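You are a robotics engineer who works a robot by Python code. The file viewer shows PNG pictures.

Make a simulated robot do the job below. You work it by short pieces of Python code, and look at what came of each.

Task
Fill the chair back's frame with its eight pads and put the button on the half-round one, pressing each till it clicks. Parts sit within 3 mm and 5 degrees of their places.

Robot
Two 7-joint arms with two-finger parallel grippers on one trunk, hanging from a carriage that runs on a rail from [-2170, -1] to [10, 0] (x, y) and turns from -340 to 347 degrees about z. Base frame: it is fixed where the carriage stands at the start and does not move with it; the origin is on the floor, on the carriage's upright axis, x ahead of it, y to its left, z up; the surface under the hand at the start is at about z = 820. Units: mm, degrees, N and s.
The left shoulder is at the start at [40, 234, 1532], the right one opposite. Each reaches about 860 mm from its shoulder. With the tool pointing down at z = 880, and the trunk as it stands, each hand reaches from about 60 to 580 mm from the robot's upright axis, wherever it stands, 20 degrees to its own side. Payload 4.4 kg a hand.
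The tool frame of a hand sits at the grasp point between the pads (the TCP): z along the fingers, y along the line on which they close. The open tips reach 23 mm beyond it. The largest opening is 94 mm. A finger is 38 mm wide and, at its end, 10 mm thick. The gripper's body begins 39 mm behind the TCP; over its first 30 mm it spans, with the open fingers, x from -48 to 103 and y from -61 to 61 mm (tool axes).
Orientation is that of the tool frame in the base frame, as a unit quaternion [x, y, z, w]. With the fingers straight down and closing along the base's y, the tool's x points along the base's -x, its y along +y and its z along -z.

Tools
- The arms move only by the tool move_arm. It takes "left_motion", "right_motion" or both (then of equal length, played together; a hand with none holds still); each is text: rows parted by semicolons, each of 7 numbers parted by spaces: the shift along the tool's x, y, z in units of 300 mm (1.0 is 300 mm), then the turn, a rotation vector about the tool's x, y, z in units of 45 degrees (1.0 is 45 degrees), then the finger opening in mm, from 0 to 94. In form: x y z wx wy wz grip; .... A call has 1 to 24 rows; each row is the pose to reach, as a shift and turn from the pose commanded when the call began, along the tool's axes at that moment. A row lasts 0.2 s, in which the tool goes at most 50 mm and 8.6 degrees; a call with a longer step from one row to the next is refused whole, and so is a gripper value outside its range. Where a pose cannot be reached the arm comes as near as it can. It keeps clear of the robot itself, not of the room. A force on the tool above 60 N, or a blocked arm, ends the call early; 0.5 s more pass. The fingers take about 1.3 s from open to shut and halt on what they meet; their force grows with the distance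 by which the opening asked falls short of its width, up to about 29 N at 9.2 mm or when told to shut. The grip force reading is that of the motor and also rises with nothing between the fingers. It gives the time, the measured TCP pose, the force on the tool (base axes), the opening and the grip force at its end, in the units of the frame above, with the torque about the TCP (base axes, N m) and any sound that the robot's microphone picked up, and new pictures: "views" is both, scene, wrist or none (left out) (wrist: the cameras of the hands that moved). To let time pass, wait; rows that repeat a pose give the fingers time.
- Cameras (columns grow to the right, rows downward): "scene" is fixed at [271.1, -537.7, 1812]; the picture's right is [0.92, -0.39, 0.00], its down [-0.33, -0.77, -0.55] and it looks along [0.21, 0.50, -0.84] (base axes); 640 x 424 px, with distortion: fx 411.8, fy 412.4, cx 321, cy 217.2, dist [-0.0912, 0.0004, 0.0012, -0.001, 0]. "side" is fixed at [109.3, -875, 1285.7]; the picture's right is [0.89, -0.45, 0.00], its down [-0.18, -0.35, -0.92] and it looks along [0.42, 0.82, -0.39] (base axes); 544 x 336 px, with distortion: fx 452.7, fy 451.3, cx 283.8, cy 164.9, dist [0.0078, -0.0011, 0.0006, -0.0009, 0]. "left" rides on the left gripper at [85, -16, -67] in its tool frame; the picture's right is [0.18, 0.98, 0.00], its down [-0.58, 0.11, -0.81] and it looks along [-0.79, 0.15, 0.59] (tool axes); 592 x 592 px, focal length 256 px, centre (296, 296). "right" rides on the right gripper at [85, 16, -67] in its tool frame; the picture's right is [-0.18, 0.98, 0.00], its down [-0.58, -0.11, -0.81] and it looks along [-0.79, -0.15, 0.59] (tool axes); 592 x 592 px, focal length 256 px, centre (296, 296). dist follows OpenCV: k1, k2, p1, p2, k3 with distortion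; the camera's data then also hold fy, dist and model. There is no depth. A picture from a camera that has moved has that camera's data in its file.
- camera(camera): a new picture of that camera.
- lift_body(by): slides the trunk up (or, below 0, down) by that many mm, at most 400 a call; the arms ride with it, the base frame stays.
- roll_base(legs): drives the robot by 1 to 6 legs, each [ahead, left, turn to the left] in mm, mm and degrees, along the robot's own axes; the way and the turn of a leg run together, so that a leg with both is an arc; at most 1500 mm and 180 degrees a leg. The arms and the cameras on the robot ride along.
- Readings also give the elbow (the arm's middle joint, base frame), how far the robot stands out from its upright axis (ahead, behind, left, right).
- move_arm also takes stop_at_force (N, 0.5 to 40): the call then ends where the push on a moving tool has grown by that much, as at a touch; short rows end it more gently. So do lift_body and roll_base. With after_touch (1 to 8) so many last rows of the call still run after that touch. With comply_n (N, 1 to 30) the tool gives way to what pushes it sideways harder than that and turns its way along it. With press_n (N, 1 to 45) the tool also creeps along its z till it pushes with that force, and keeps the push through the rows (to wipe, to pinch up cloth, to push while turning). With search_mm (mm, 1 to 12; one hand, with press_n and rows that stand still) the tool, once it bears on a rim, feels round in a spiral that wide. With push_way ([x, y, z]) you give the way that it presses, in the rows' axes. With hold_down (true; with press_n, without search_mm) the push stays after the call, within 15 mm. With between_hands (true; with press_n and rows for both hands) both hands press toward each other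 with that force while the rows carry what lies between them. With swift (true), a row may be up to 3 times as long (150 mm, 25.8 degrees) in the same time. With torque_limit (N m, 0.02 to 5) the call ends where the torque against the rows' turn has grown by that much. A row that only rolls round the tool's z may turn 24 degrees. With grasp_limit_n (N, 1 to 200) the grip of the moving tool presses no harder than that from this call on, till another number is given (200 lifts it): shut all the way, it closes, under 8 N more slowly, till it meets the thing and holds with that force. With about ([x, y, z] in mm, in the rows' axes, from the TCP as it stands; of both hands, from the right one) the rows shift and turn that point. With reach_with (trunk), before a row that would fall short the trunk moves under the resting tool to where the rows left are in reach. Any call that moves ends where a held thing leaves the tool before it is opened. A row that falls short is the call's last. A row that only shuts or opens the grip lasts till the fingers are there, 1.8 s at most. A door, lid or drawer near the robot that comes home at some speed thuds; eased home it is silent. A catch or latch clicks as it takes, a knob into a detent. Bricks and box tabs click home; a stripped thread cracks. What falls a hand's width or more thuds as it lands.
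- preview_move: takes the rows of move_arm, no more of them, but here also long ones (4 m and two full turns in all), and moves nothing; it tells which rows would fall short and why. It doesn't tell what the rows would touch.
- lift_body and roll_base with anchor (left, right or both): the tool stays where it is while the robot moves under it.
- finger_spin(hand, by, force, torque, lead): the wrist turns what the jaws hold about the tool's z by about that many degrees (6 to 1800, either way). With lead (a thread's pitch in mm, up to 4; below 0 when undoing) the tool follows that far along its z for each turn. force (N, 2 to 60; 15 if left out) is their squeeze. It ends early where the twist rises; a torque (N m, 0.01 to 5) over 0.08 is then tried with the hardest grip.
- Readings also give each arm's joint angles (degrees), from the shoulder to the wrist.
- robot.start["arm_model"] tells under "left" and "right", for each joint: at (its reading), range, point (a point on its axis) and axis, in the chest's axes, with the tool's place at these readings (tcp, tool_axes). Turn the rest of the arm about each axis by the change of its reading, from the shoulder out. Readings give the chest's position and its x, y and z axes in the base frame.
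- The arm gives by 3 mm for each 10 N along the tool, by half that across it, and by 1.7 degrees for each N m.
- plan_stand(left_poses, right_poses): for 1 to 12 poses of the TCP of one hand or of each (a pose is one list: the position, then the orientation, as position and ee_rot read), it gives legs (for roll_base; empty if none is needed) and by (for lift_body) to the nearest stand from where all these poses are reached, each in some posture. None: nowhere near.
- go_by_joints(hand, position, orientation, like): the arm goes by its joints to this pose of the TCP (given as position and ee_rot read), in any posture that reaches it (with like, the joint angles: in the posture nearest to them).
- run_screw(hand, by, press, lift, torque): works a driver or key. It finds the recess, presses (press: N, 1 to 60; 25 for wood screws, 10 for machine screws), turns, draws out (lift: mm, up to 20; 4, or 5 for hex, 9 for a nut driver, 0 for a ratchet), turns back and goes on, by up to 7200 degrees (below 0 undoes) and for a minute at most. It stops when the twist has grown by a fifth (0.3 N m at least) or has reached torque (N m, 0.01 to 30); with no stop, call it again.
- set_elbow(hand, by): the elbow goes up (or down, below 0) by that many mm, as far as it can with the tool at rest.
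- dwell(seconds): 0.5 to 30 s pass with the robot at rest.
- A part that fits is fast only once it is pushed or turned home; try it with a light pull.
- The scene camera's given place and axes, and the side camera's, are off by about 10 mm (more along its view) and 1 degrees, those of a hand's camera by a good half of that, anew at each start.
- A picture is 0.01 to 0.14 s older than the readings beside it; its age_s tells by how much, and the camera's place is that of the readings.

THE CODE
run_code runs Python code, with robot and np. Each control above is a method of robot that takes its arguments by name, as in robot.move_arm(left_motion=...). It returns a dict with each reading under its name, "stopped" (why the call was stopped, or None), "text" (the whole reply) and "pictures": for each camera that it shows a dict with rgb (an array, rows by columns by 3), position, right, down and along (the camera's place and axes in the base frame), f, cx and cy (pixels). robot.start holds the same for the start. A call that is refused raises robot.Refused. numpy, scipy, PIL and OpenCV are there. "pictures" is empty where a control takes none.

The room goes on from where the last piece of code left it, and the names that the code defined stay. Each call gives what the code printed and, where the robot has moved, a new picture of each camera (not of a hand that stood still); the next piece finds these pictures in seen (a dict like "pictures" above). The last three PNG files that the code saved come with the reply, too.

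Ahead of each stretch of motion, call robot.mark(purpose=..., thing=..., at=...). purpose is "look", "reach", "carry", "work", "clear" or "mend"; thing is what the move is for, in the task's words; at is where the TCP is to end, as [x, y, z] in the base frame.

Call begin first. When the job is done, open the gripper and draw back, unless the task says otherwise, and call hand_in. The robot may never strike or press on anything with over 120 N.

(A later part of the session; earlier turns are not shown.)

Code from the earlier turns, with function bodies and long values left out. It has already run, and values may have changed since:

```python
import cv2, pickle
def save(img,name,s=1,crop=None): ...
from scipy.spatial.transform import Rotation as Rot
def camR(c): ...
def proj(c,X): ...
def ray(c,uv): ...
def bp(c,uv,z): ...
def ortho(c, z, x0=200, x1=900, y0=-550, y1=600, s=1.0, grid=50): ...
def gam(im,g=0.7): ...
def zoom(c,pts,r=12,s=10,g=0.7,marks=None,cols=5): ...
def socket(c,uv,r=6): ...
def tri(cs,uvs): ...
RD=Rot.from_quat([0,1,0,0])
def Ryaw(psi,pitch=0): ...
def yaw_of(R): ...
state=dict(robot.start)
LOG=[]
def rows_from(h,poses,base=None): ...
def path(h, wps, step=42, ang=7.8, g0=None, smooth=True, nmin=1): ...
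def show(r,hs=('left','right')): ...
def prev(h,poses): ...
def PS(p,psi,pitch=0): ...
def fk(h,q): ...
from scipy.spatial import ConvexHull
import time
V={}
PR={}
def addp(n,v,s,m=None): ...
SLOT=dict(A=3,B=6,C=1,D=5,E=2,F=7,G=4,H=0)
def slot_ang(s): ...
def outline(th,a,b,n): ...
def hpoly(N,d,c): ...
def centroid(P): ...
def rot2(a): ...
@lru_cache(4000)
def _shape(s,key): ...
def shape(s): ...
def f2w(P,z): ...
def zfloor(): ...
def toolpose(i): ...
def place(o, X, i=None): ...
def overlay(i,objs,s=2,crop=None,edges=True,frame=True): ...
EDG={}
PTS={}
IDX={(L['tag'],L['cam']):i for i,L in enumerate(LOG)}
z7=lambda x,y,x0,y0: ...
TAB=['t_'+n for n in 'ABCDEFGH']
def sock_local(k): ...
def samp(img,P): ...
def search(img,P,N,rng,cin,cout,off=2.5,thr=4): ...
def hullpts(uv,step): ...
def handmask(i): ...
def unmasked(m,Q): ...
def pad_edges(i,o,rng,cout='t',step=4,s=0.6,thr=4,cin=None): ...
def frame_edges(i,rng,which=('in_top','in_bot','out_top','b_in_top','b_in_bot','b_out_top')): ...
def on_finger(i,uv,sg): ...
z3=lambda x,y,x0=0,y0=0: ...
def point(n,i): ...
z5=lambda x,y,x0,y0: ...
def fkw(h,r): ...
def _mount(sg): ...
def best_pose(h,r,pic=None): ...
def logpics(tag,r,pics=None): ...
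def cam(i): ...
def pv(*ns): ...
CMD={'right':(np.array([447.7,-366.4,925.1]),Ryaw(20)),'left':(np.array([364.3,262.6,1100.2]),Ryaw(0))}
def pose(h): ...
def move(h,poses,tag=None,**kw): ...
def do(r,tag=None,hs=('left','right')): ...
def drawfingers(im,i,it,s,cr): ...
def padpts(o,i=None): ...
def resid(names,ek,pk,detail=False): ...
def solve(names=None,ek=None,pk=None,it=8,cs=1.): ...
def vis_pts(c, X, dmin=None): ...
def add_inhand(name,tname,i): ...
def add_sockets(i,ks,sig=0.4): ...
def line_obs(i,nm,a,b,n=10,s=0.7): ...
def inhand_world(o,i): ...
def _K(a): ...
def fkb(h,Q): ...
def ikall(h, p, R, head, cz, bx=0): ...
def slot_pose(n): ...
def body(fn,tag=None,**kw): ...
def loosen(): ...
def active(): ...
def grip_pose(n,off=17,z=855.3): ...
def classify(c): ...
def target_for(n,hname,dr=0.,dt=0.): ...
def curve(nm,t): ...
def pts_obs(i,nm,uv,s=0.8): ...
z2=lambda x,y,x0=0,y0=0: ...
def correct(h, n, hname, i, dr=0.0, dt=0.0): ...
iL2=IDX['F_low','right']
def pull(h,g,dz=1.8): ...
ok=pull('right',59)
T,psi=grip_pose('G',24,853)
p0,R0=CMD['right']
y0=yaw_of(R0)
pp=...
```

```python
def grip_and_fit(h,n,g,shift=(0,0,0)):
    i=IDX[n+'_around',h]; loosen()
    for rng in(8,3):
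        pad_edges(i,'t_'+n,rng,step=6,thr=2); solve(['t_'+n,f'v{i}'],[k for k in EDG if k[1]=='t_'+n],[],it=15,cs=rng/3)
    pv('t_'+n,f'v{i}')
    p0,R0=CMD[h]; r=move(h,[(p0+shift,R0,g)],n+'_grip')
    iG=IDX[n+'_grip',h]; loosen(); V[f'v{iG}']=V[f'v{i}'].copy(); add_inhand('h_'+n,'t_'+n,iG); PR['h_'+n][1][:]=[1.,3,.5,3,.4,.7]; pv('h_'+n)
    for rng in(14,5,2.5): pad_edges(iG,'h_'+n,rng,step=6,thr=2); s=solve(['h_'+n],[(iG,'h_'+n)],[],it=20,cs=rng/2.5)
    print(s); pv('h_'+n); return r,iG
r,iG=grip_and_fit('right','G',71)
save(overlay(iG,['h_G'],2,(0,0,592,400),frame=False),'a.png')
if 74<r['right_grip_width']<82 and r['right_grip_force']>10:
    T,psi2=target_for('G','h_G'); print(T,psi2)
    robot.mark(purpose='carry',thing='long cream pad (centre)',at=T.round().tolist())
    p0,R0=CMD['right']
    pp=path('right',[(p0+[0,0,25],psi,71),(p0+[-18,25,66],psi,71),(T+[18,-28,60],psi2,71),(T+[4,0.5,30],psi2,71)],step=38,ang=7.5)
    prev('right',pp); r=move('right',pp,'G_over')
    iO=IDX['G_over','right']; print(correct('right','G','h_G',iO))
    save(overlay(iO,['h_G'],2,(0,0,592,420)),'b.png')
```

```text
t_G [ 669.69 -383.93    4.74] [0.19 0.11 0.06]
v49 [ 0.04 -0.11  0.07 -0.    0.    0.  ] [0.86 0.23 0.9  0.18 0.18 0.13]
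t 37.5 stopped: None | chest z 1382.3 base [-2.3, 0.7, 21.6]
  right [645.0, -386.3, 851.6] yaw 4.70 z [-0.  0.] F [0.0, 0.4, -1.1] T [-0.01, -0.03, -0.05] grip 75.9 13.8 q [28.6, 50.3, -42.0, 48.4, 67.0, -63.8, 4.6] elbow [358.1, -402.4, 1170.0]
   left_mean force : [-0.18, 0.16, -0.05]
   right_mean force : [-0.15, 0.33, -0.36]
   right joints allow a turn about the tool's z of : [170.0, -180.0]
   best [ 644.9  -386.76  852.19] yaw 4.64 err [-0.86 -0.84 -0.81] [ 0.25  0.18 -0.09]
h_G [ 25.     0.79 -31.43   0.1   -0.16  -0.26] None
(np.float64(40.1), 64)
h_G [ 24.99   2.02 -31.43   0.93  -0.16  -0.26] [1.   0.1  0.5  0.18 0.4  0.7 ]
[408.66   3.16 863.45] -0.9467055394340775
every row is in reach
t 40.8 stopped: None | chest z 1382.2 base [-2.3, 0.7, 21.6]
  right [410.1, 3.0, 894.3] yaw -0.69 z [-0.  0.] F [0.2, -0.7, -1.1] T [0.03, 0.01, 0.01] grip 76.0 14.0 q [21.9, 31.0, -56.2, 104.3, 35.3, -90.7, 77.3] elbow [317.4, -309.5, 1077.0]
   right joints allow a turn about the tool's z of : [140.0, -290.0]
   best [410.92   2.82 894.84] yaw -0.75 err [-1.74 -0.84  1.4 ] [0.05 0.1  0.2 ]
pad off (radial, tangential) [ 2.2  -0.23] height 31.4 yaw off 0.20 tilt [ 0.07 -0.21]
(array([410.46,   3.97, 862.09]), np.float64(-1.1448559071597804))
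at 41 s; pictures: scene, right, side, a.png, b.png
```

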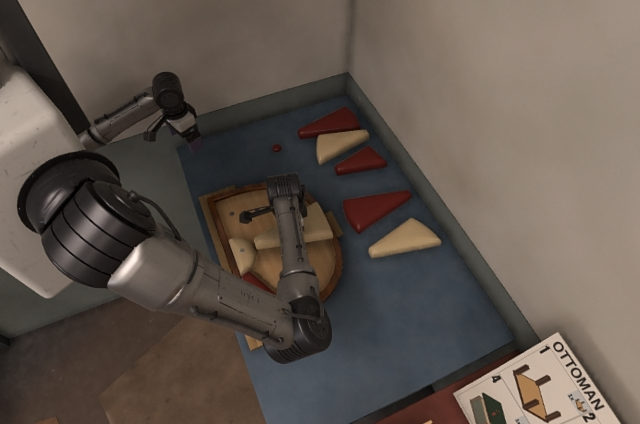

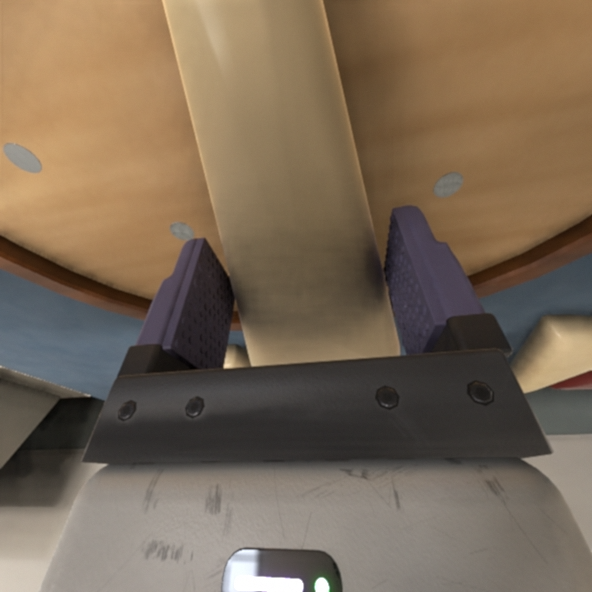

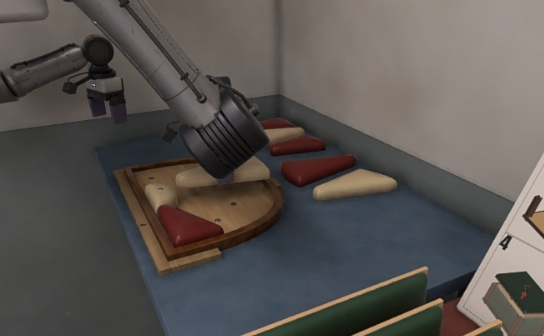

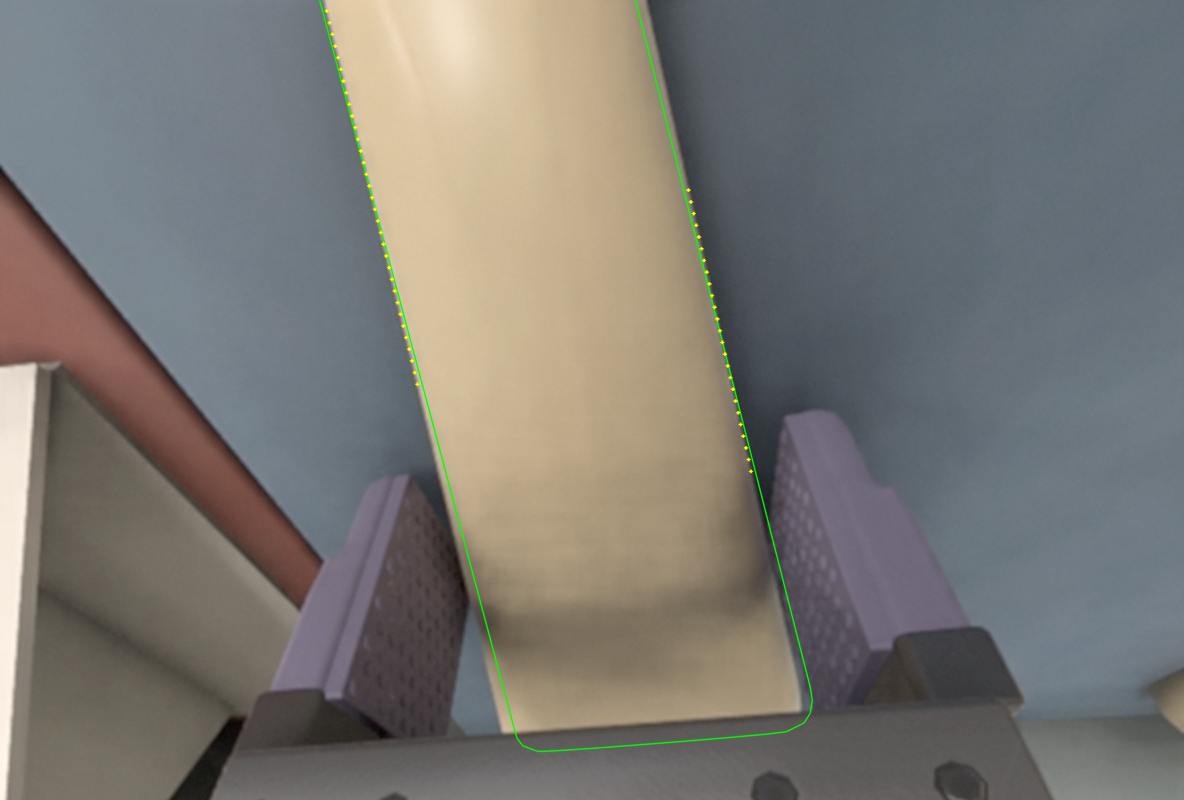

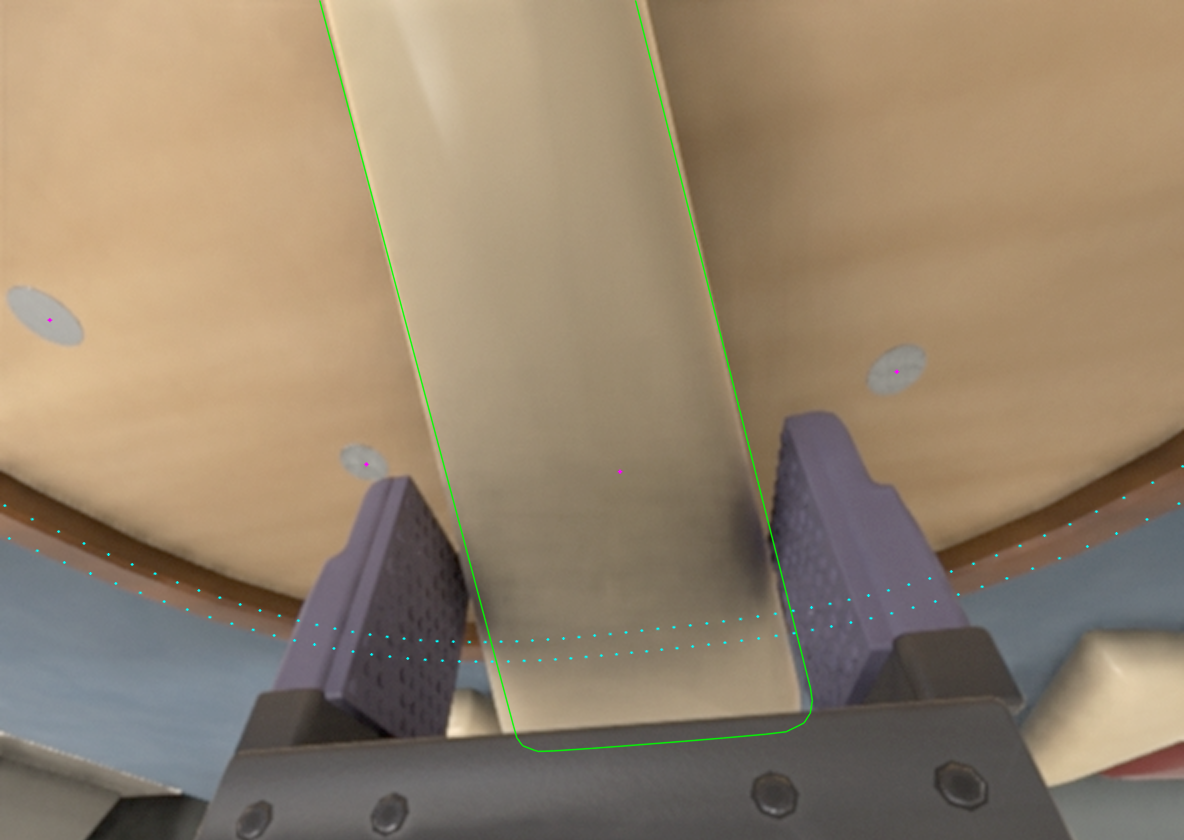

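```python
def resid(names,ek,pk,detail=False):
    cs={}; out=[]; det={}; ws=[]; rb=[]
    def C(i):
        if i not in cs: cs[i]=cam(i)
        return cs[i]
    for k in pk:
        uv,s=PTS[k]; e=proj(C(k[0]),point(k[1],k[0]))-uv; out.append(e/s); det[k]=e; ws.append(np.ones(2)); rb.append(np.full(2,3.))
    for k in ek:
        E=EDG[k]
        if 't' in E: e=((proj(C(k[0]),curve(k[1],E['t']))-E['uv'])*E['n']).sum(1)
        else:
            q=ConvexHull(proj(C(k[0]),padpts(k[1],k[0]))).equations; e=-(E['uv']@q[:,:2].T+q[:,2]).max(1)
        det[k]=e; out.append(e/E['s']); ws.append(np.full(len(e),E.get('w',1))); rb.append(np.ones(len(e)))
    if detail: return det
    for n in names: out.append((V[n]-PR[n][0])/PR[n][1]); ws.append(np.ones(len(V[n]))); rb.append(np.full(len(V[n]),1e3))
    return np.concatenate(out),np.concatenate(ws),np.concatenate(rb)
def handmask(i,d=5):
    L=LOG[i]; m=np.zeros(L['pic']['rgb'].shape[:2],np.uint8)
    if 'p' not in L: return m
    c=cam(i); p,R=toolpose(i); g=L['g']/2
    for sg in(-1,1):
        B=np.array([[x,sg*y,z] for x in(-19,19) for y,z in((g+.8,23),(g+11,23),(g+.8,-40),(g+17,-40),(g+16,0))])
        uv=proj(c,R.apply(B)+p); cv2.fillConvexPoly(m,np.round(uv[ConvexHull(uv).vertices]).astype(np.int32),1)
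    pl=[(0,592),(85,455),(112,374),(512,346),(592,400),(592,592)] if L['cam']=='right' else [(0,592),(0,420),(78,370),(515,398),(560,500),(592,592)]
    cv2.fillPoly(m,[np.array(pl,np.int32)],1)
    return cv2.dilate(m,np.ones((d,d),np.uint8))
loosen(); add_sockets(iO,[3]); PTS[(iO,'s6')]=(z2(45.5,315.5),.5); PTS[(iO,'s5')]=(z2(364,462),.6); frame_edges(iO,3,('in_bot','out_top'))
V['prof'][2]=-0.1
t=time.time()
for rep in range(2):
    for (i,o) in list(EDG):
        if o[1]=='_' and o[0] in 'th':
            near=LOG[i]['tag'].split('_')[-1] in('around','grip','grip2') and 'p' in LOG[i]
            pad_edges(i,o,(6 if near else 3) if rep==0 else 2.5,step=6 if near else 4,thr=2 if near else 4)
    print(solve(active()),time.time()-t)
pv('cam_right','cam_left','frame','zt','hf','hr','bo','rc','out','gap','rh','sock','H','prof','cham','h_G','h_F','h_H',*TAB,f'v{iO}')
print(correct('right','G','h_G',iO))
save(overlay(iO,['h_G'],2,(0,0,592,420)),'b.png')
def held_in(i,hname,it,s,cr):
    p,R=toolpose(it); v=V[hname]; Rh=R*RD.inv(); nm='w_'+hname[2:]
    V[nm]=np.r_[Rh.apply(v[:3])+p,(Rh*Rot.from_euler('ZYX',v[3:],degrees=True)).as_euler('ZYX',degrees=True)]
    im=overlay(i,[nm],s,cr); V.pop(nm); return im
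save(held_in(IDX['G_over','scene'],'h_G',iO,8,(220,175,360,290)),'a.png')
save(held_in(IDX['G_over','side'],'h_G',iO,8,(135,140,295,250)),'c.png')
```

```text
sock 3 [447.92 185.36] [447.86 184.4 ]
(np.float64(635.3), 4200) 15.443994760513306
(np.float64(616.5), 4220) 27.863800525665283
cam_right [-2.58 -2.35  3.42 -0.01 -0.1  -0.16] [0.17 0.3  0.42 0.07 0.08 0.06]
cam_left [-0.91 -6.12  9.95 -0.17  0.29  0.45] [0.27 0.36 0.42 0.13 0.13 0.08]
frame [255.47   4.86  -0.05] [0.64 0.42 0.07]
zt [820.52] [0.49]
hf [11.43] [0.37]
hr [10.58] [0.29]
bo [0.66] [0.52]
rc [2.49] [0.15]
out [200.71 256.43   2.89] [0.34 0.55 0.01]
gap [0.56 0.16 1.54 1.45] [0.13 0.17 0.75 0.76]
rh [57.49] [0.73]
sock [ 1.95 -0.21  1.66 -0.57 -1.53 -0.05 -4.1  -0.29] [0.6  0.31 0.4  0.52 0.29 0.39 0.28 0.24]
H [33.71] [0.28]
prof [ 1.82 -0.25  0.5  -0.    0.67  2.57  5.2  10.62 16.98] [0.21 0.07 2.   0.01 0.06 0.07 0.13 0.37 1.92]
cham [2.38] [0.07]
h_G [ 25.12  -0.09 -31.46  -0.56  -0.32  -0.33] [0.65 0.18 0.47 0.11 0.26 0.68]
h_F [ -15.14   -1.16  -33.8  -179.39    0.4    -0.06] [0.36 0.13 0.38 0.11 0.13 0.57]
h_H [  1.35   4.46 -34.37 -89.28   0.18  -0.02] [0.39 0.16 0.4  0.16 0.37 0.29]
t_A [696.45 351.31  -1.55] [1.05 0.97 0.34]
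t_B [674.78 266.98 178.18] [0.84 0.78 0.32]
t_C [709.02 171.44   1.55] [0.81 0.67 0.23]
t_D [663.27   4.75 179.67] [0.62 0.48 0.17]
t_E [ 695.81 -120.88    0.85] [0.64 0.44 0.13]
t_F [ 663.49 -237.58  199.62] [0.58 0.41 0.14]
t_G [ 669.33 -384.46    3.9 ] [0.64 0.5  0.11]
t_H [ 451.8  -368.73  -71.11] [0.47 0.41 0.15]
v55 [ 0.93  0.09 -0.41 -0.02  0.09  0.01] [0.41 0.46 0.37 0.1  0.14 0.11]
pad off (radial, tangential) [ 3.25 -2.21] height 30.9 yaw off -1.25 tilt [ 0.13 -0.3 ]
(array([409.41,   5.32, 862.51]), np.float64(0.30825551331054124))
at 41 s; pictures: b.png, a.png, c.png
```

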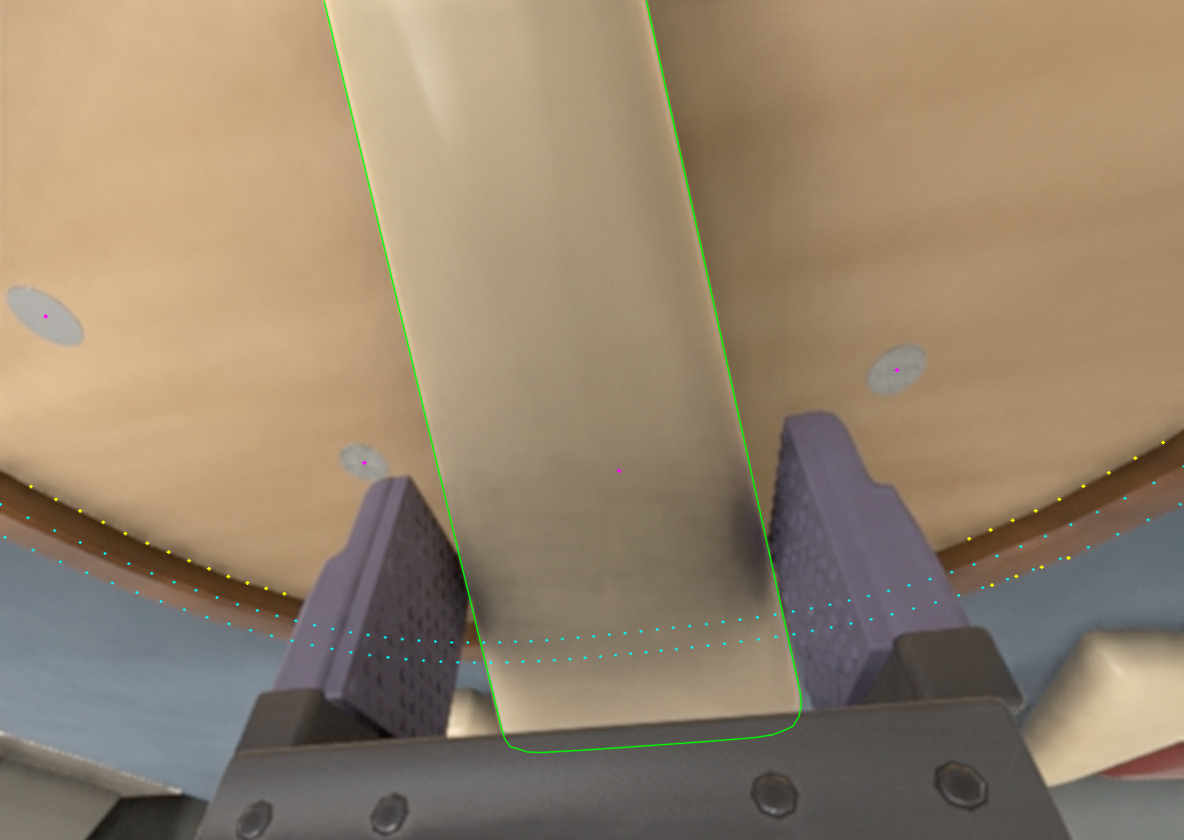

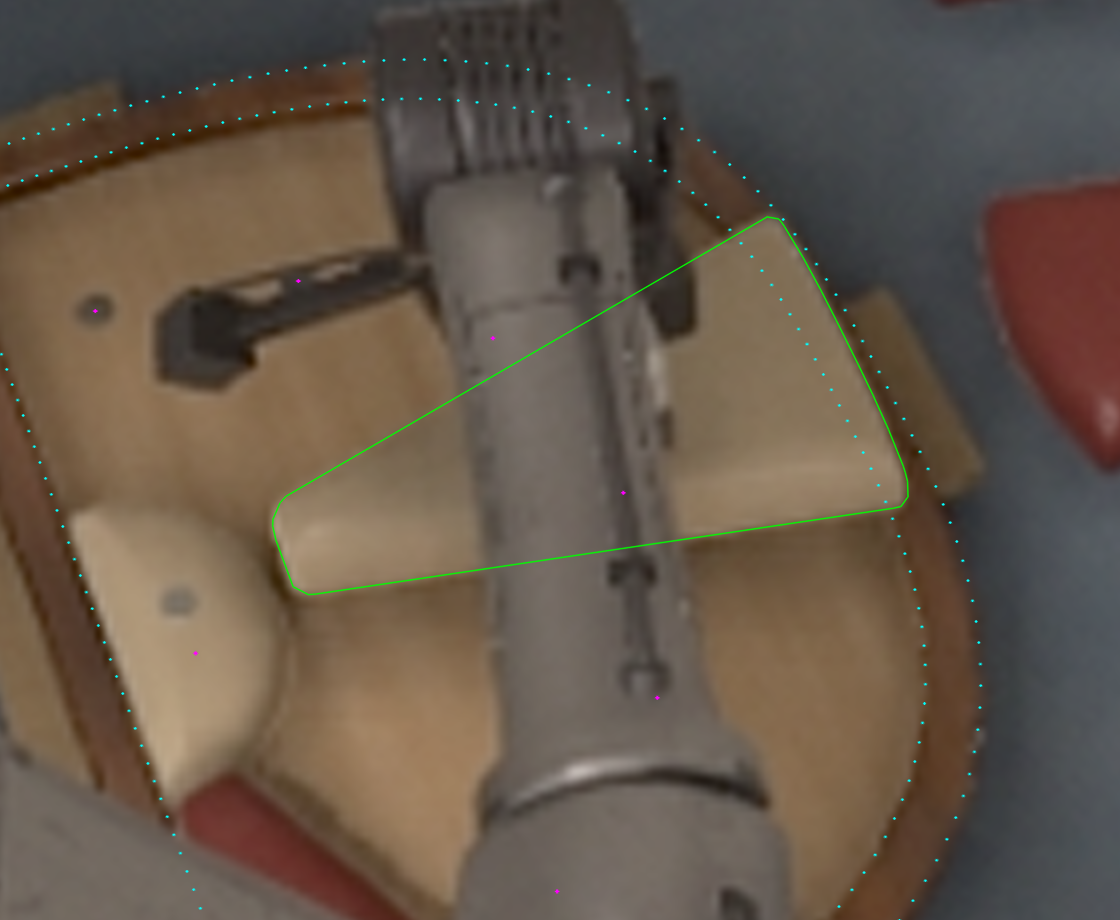

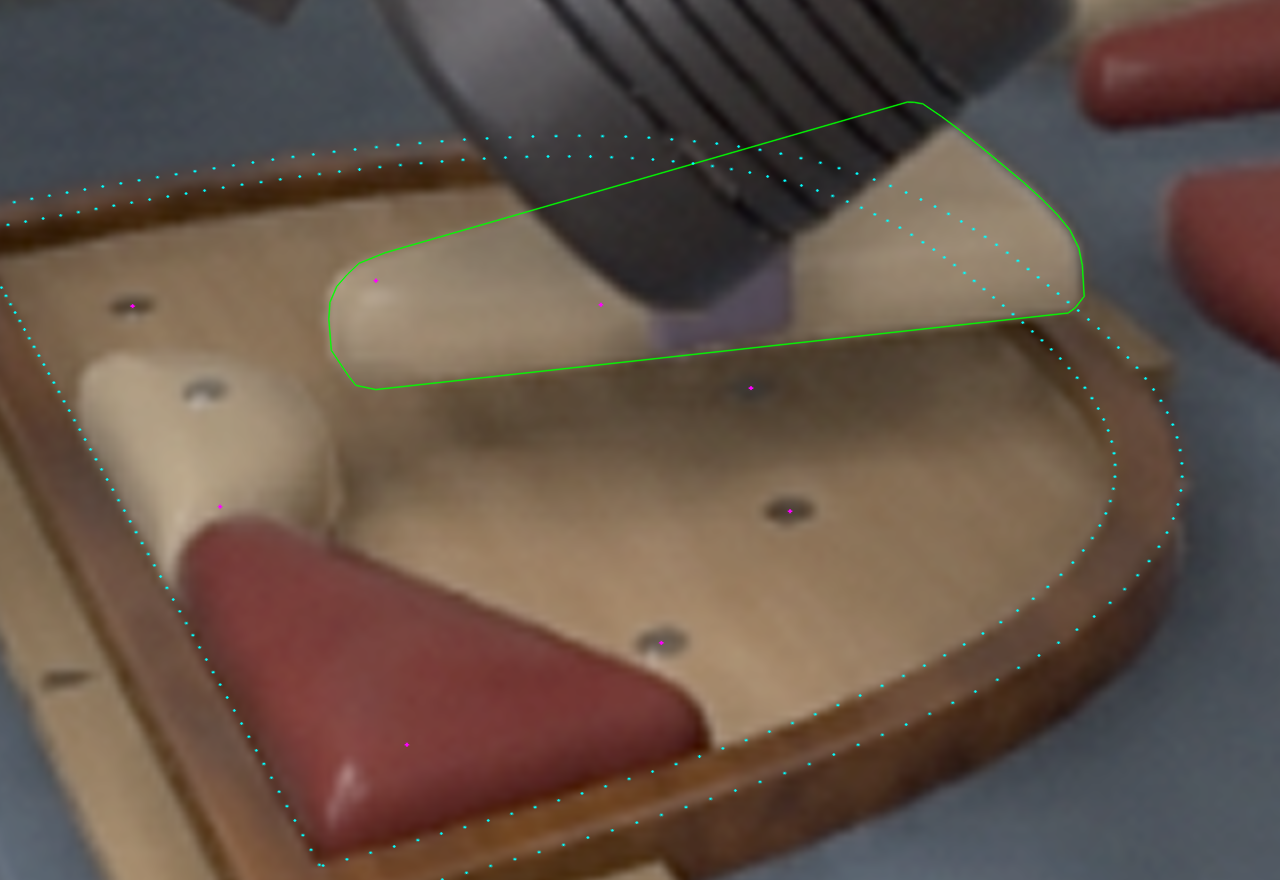

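```python
T,psi=correct('right','G','h_G',iO,dr=-0.7)
r=move('right',[(T+[1,0,21],Ryaw(psi),71)]+[(T+[0,0,dz],Ryaw(psi),71) for dz in(12,6,4)],'G_low')
def localize(i,socks=(),edges=('in_bot','out_top')):
    loosen(); add_sockets(i,socks)
    for rng in(4,2.5):
        frame_edges(i,rng,edges); s=solve([f'v{i}'],[k for k in EDG if k[0]==i and k[1][:2]!='h_'],[k for k in PTS if k[0]==i],it=15)
    print(s); pv(f'v{i}')
i=IDX['G_low','right']; localize(i,[3]); print(correct('right','G','h_G',i,dr=-0.7))
save(overlay(i,['h_G'],2,(0,0,592,420)),'b.png')
```

```text
pad off (radial, tangential) [ 3.25 -2.21] height 30.9 yaw off -1.25 tilt [ 0.13 -0.3 ]
t 41.8 stopped: None | chest z 1382.2 base [-2.3, 0.7, 21.6]
  right [407.7, 4.6, 867.8] yaw 0.23 z [-0.  0.] F [-0.9, 0.5, -0.8] T [-0.01, 0.05, 0.0] grip 76.0 13.9 q [21.4, 30.3, -58.3, 100.3, 34.1, -86.5, 75.9] elbow [313.0, -305.7, 1073.9]
   right joints allow a turn about the tool's z of : [140.0, -290.0]
   best [407.02   4.35 867.33] yaw 0.30 err [-1.69 -0.97  0.82] [ 0.1   0.17 -0.01]
sock 3 [460.9  228.03] [462.47 228.13]
(np.float64(2.1), 28)
v58 [ 0.55 -0.19 -0.86 -0.02  0.01 -0.02] [0.48 0.36 0.3  0.09 0.16 0.17]
pad off (radial, tangential) [-1.02 -0.49] height 3.0 yaw off -0.25 tilt [ 0.13 -0.25]
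(array([409.03,   5.7 , 863.53]), np.float64(0.5560729356273268))
at 42 s; pictures: scene, right, side, b.png
```

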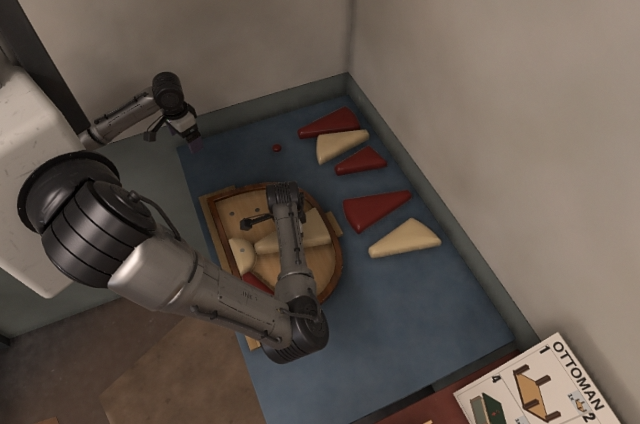

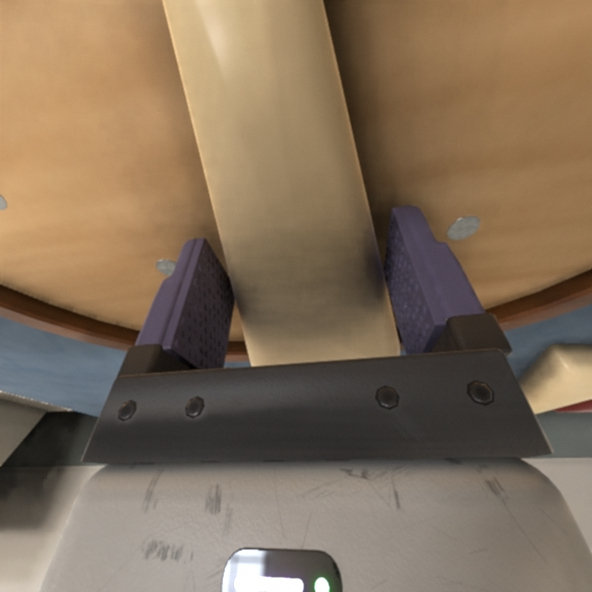

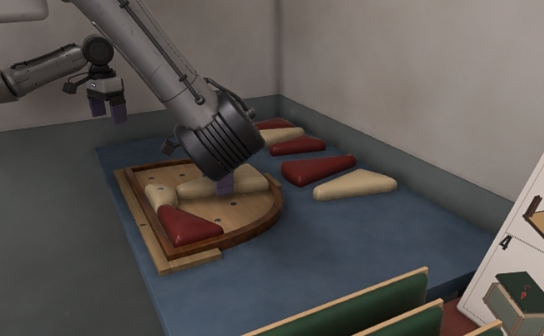

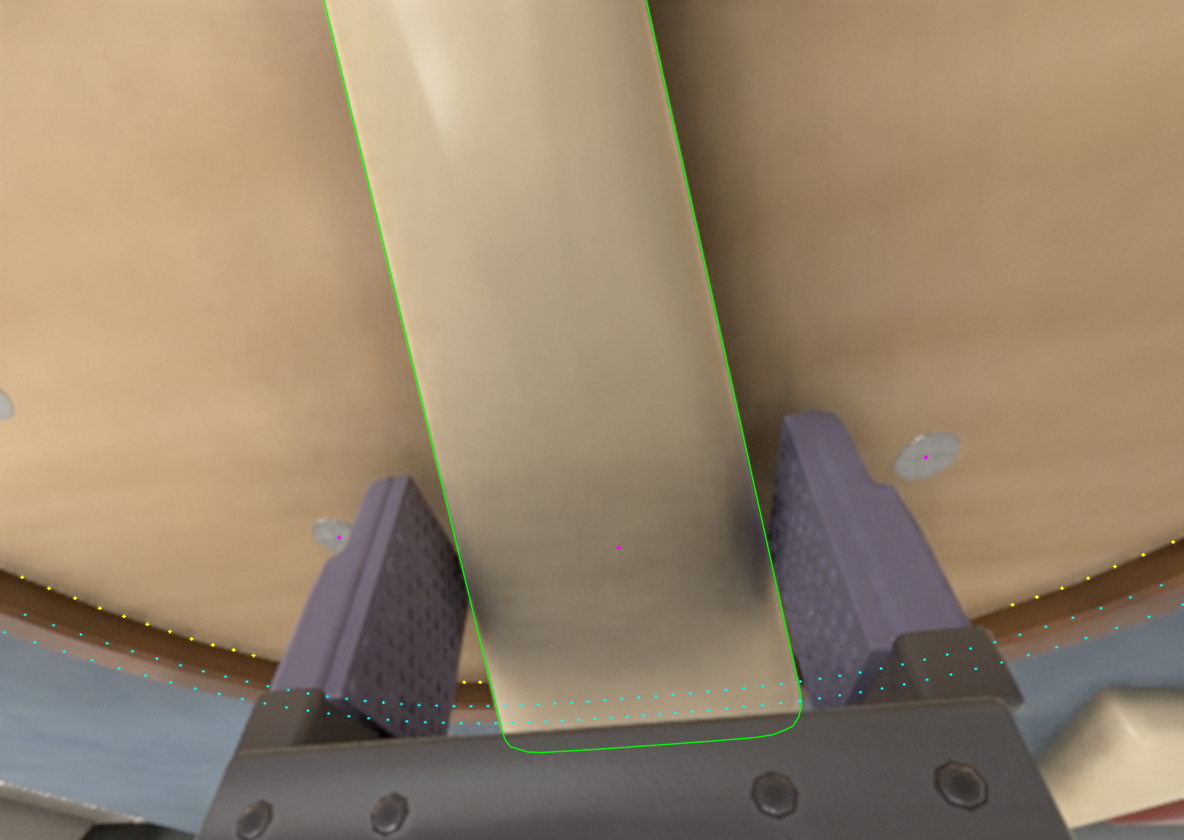

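```python
T,psi=correct('right','G','h_G',i,dr=-0.7)
robot.mark(purpose='work',thing='long cream pad (centre)',at=T.round().tolist())
r=move('right',[(T+[0,0,dz],Ryaw(psi),71) for dz in(1.5,-1,-3)],'G_press')
print(correct('right','G','h_G',IDX['G_press','right']))
if 'snap' in str(r.get('heard')): ok=pull('right',71,2.6)
```

```text
pad off (radial, tangential) [-1.02 -0.49] height 3.0 yaw off -0.25 tilt [ 0.13 -0.25]
t 42.6 stopped: None | chest z 1382.4 base [-2.4, 0.7, 21.6]
  right [406.6, 5.3, 864.2] yaw 0.46 z [-0.  0.] F [-5.0, -2.9, 10.3] T [0.06, -0.07, 0.01] grip 76.0 14.2 q [21.3, 30.1, -58.3, 99.9, 33.8, -86.0, 75.7] elbow [312.1, -304.8, 1073.3]
   right joints allow a turn about the tool's z of : [150.0, -290.0]
   heard : snap
   best [406.51   4.39 865.06] yaw 0.43 err [-2.52 -1.31  4.52] [ 0.25 -0.02 -0.12]
pad off (radial, tangential) [-1.97 -0.1 ] height 1.7 yaw off -0.09 tilt [ 0.33 -0.07]
(array([411.  ,   5.76, 858.88]), np.float64(0.6428602356058375))
t 43.1 stopped: None | chest z 1381.9 base [-2.2, 0.8, 21.6]
  right [406.7, 5.3, 864.2] yaw 0.46 z [-0.  0.] F [-0.8, 0.6, -2.6] T [0.03, 0.03, 0.02] grip 76.0 14.1 q [21.3, 30.2, -58.2, 100.0, 34.1, -86.2, 75.7] elbow [314.6, -307.2, 1075.0]
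   right joints allow a turn about the tool's z of : [150.0, -290.0]
   best [406.4    4.68 864.63] yaw 0.40 err [-2.63 -1.02 -1.59] [ 0.21  0.24 -0.16]
pull -2.6 rise 0.1
at 43 s; pictures: scene, side
```

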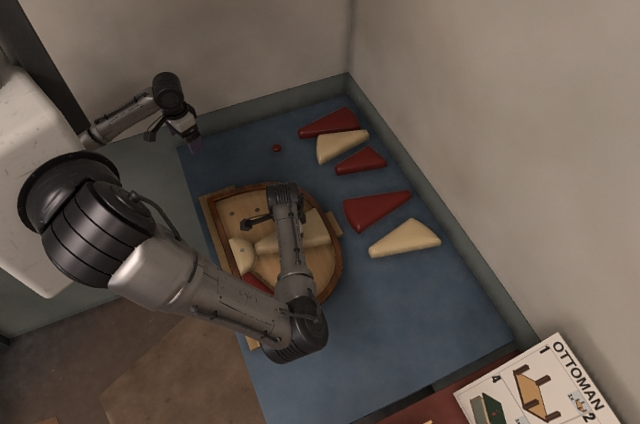

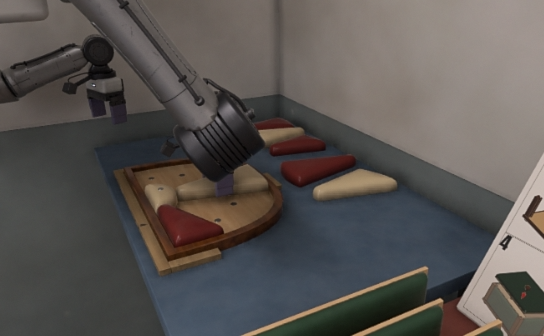

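```python
i=IDX['G_press','right']; localize(i,[3]); correct('right','G','h_G',i)
for n in 'ADBECF':
    keep=V['t_'+n].copy(); s0=SLOT[n]
    for s in (s0,8-s0):
        SLOT[n]=s; print(n,s,solve(['t_'+n],[k for k in EDG if k[1]=='t_'+n],[],it=20),V['t_'+n])
    V['t_'+n]=keep; SLOT[n]=s0
def reach_rows(h,T,psi,g0,g1,zc=922,up=30,step=38):
    p0,R0=CMD[h]; y0=yaw_of(R0); y0+=360*np.round((psi-y0)/360); d=T[:2]-p0[:2]; d=d/np.linalg.norm(d)*22; s=np.sign(psi-y0)*min(4,abs(psi-y0)/3)
    wp=[(np.r_[p0[:2]+d,zc+4],y0+s,(g0+g1)/2),(np.r_[T[:2]-d,zc],psi,g1),(np.r_[T[:2],890],psi,g1)]
    if up: wp=[(p0+[0,0,up],y0,g0)]+wp
    return path(h,wp,step=step,g0=g0)+[(T+[0,0,dz],Ryaw(psi),g1) for dz in(18,5,0)]
T,psi=grip_pose('E',21,853); T+=[1,.8,0]; p0,R0=CMD['right']
robot.mark(purpose='clear',thing='long cream pad (centre)',at=(p0+[0,0,45]).round().tolist())
move('right',[(p0,R0,88)])
robot.mark(purpose='reach',thing='slanted cream pad (second from left)',at=T.round().tolist())
pp=reach_rows('right',T,psi,88,94)
prev('right',pp); r=move('right',pp,'E_around')
```

```text
sock 3 [461.81 231.83] [462.43 232.28]
(np.float64(2.3), 28)
v61 [ 0.43  0.18 -0.83 -0.04  0.01 -0.01] [0.49 0.36 0.3  0.09 0.16 0.17]
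pad off (radial, tangential) [-1.54  0.06] height 0.8 yaw off -0.09 tilt [ 0.32 -0.11]
A 3 (np.float64(18.7), 115) [696.43 351.13  -1.69]
A 5 (np.float64(21.3), 115) [696.36 351.49  -1.85]
D 5 (np.float64(87.5), 339) [663.29   4.72 179.59]
D 3 (np.float64(155.8), 339) [662.52   5.07 179.51]
B 6 (np.float64(10.9), 88) [674.78 266.99 178.18]
B 2 (np.float64(111.0), 88) [671.63 272.13 178.34]
E 2 (np.float64(32.3), 319) [ 695.82 -120.88    0.85]
E 6 (np.float64(162.7), 319) [ 695.78 -114.96    0.77]
C 1 (np.float64(25.7), 185) [709.01 171.44   1.55]
C 7 (np.float64(67.6), 185) [708.89 174.28   1.52]
F 7 (np.float64(92.7), 495) [ 663.49 -237.58  199.62]
F 1 (np.float64(730.3), 495) [ 662.22 -235.03  199.66]
t 44.0 stopped: None | chest z 1382.2 base [-2.3, 0.7, 21.6]
  right [408.2, 4.7, 865.5] yaw 0.46 z [-0.  0.] F [-0.1, 0.4, -0.6] T [0.04, 0.01, 0.04] grip 87.9 0.1 q [21.4, 30.2, -58.1, 100.1, 34.2, -86.3, 75.7] elbow [315.1, -304.8, 1073.7]
   left_mean force : [-0.28, 0.05, 0.08]
   right_mean force : [-0.25, 0.64, -2.14]
   right joints allow a turn about the tool's z of : [150.0, -290.0]
   best [407.72   4.42 866.19] yaw 0.38 err [-1.31 -1.27 -0.03] [ 0.26  0.22 -0.17]
every row is in reach
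t 47.1 stopped: None | chest z 1382.2 base [-2.3, 0.7, 21.6]
  right [674.1, -117.6, 851.5] yaw 0.92 z [-0.  0.] F [-0.4, -0.5, -0.5] T [0.0, 0.0, 0.0] grip 93.8 0.0 q [41.5, 27.8, -48.8, 46.8, 50.6, -70.9, 30.8] elbow [407.0, -254.1, 1140.0]
   right joints allow a turn about the tool's z of : [150.0, -210.0]
   best [ 674.13 -118.33  852.3 ] yaw 0.94 err [-1.64 -0.95 -0.7 ] [0.13 0.02 0.09]
at 47 s; pictures: scene, right, side
```

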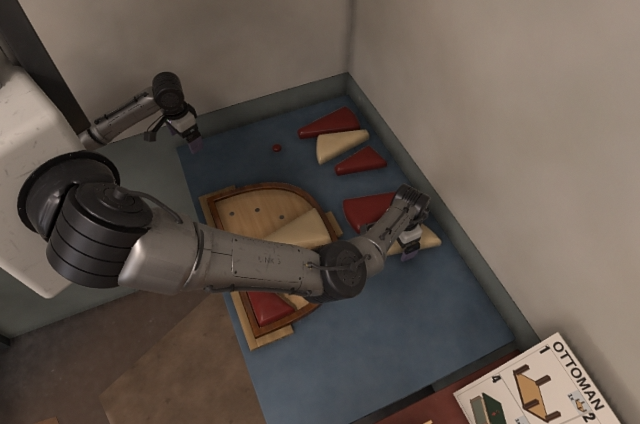

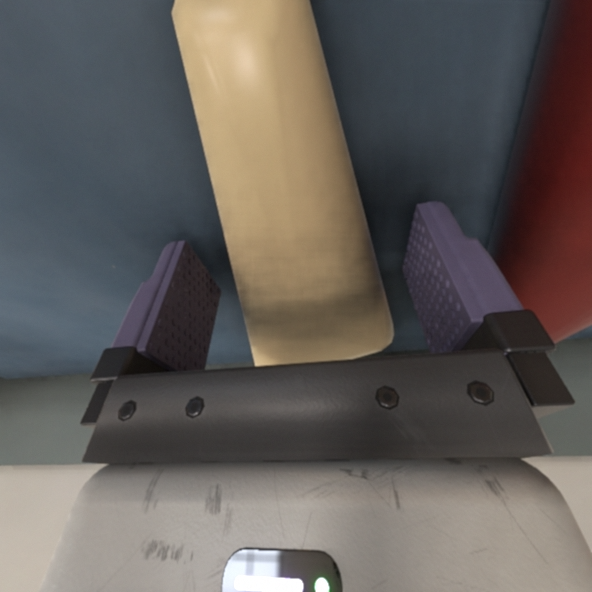

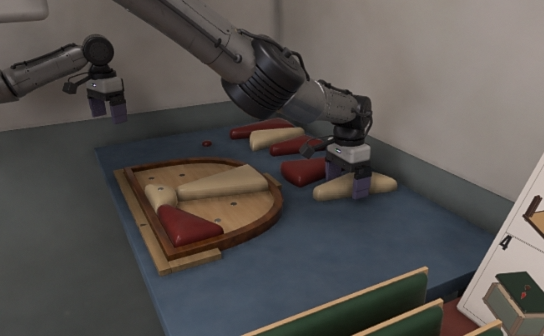

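```python
r,iG=grip_and_fit('right','E',66)
save(overlay(iG,['h_E'],2,(0,0,592,400),frame=False),'a.png')
def carry_rows(h,T,psi2,g,zc,hover,step=38,via=None):
    p0,R0=CMD[h]; y0=yaw_of(R0); d=T[:2]-p0[:2]; d=d/np.linalg.norm(d)*25; s=np.sign(psi2-y0)*min(3,abs(psi2-y0)/4)
    wp=[(p0+[0,0,32],y0,g),(np.r_[p0[:2]+d,zc],y0+s,g)]+(via or [])+[(np.r_[T[:2]-d,zc+3],psi2-s,g),(T+[0,0,hover+14],psi2,g)]
    return path(h,wp,step=step,ang=7.6,g0=g)+[(T+[0,0,hover],Ryaw(psi2),g)]
if 69<r['right_grip_width']<77 and r['right_grip_force']>10:
    T,psi2=target_for('E','h_E'); print(T,psi2)
    robot.mark(purpose='carry',thing='slanted cream pad (second from left)',at=T.round().tolist())
    pp=carry_rows('right',T+[2,1,-1],psi2,66,924,24)
    prev('right',pp); r=move('right',pp,'E_over')
    iO=IDX['E_over','right']; localize(iO); print(correct('right','E','h_E',iO))
    save(overlay(iO,['h_E'],2,(0,0,592,420)),'b.png')
    save(held_in(IDX['E_over','scene'],'h_E',iO,8,(210,160,350,290)),'c.png')
```

```text
t_E [ 695.84 -120.86    0.88] [0.19 0.11 0.09]
v64 [-0.39 -0.19 -0.86  0.01  0.2  -0.06] [0.28 0.14 0.27 0.18 0.14 0.1 ]
t 47.8 stopped: None | chest z 1382.2 base [-2.3, 0.7, 21.6]
  right [674.2, -117.7, 851.5] yaw 0.92 z [-0.  0.] F [0.0, 0.2, 0.0] T [0.0, -0.02, 0.02] grip 72.0 17.3 q [41.5, 27.8, -48.8, 46.8, 50.6, -70.9, 30.9] elbow [407.0, -254.1, 1140.0]
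   left_mean force : [-0.29, 0.17, 0.01]
   right_mean force : [-0.1, -0.03, -0.08]
   right joints allow a turn about the tool's z of : [150.0, -210.0]
   best [ 674.18 -118.36  852.3 ] yaw 0.91 err [-1.59 -0.98 -0.7 ] [0.12 0.02 0.05]
h_E [ 22.12  -2.71 -30.83   0.03  -0.22  -0.14] None
(np.float64(7.8), 103)
h_E [ 21.63  -3.07 -30.91   0.13  -0.66  -0.15] [0.18 0.09 0.3  0.08 0.2  0.61]
[345.24 117.43 862.87] 51.252596430775526
every row is in reach
t 51.0 stopped: None | chest z 1382.5 base [-2.3, 0.8, 21.6]
  right [345.1, 117.4, 888.0] yaw 51.03 z [-0.01  0.  ] F [0.2, -0.2, -0.3] T [0.01, -0.01, 0.0] grip 71.9 17.1 q [31.2, 17.5, -72.9, 96.7, 35.1, -90.0, 40.8] elbow [339.7, -207.3, 1074.0]
   right joints allow a turn about the tool's z of : [170.0, -250.0]
   best [345.27 117.23 887.57] yaw 51.03 err [-1.97 -1.2   1.7 ] [ 0.11  0.31 -0.22]
(np.float64(0.9), 17)
v70 [ 0.11 -0.5  -0.43 -0.05 -0.05  0.02] [0.91 0.78 0.54 0.17 0.15 0.18]
pad off (radial, tangential) [-0.53 -0.49] height 24.2 yaw off -0.20 tilt [0.54 0.09]
(array([347.24, 119.1 , 861.65]), np.float64(51.455623592055325))
at 51 s; pictures: scene, right, side, a.png, b.png, c.png
```

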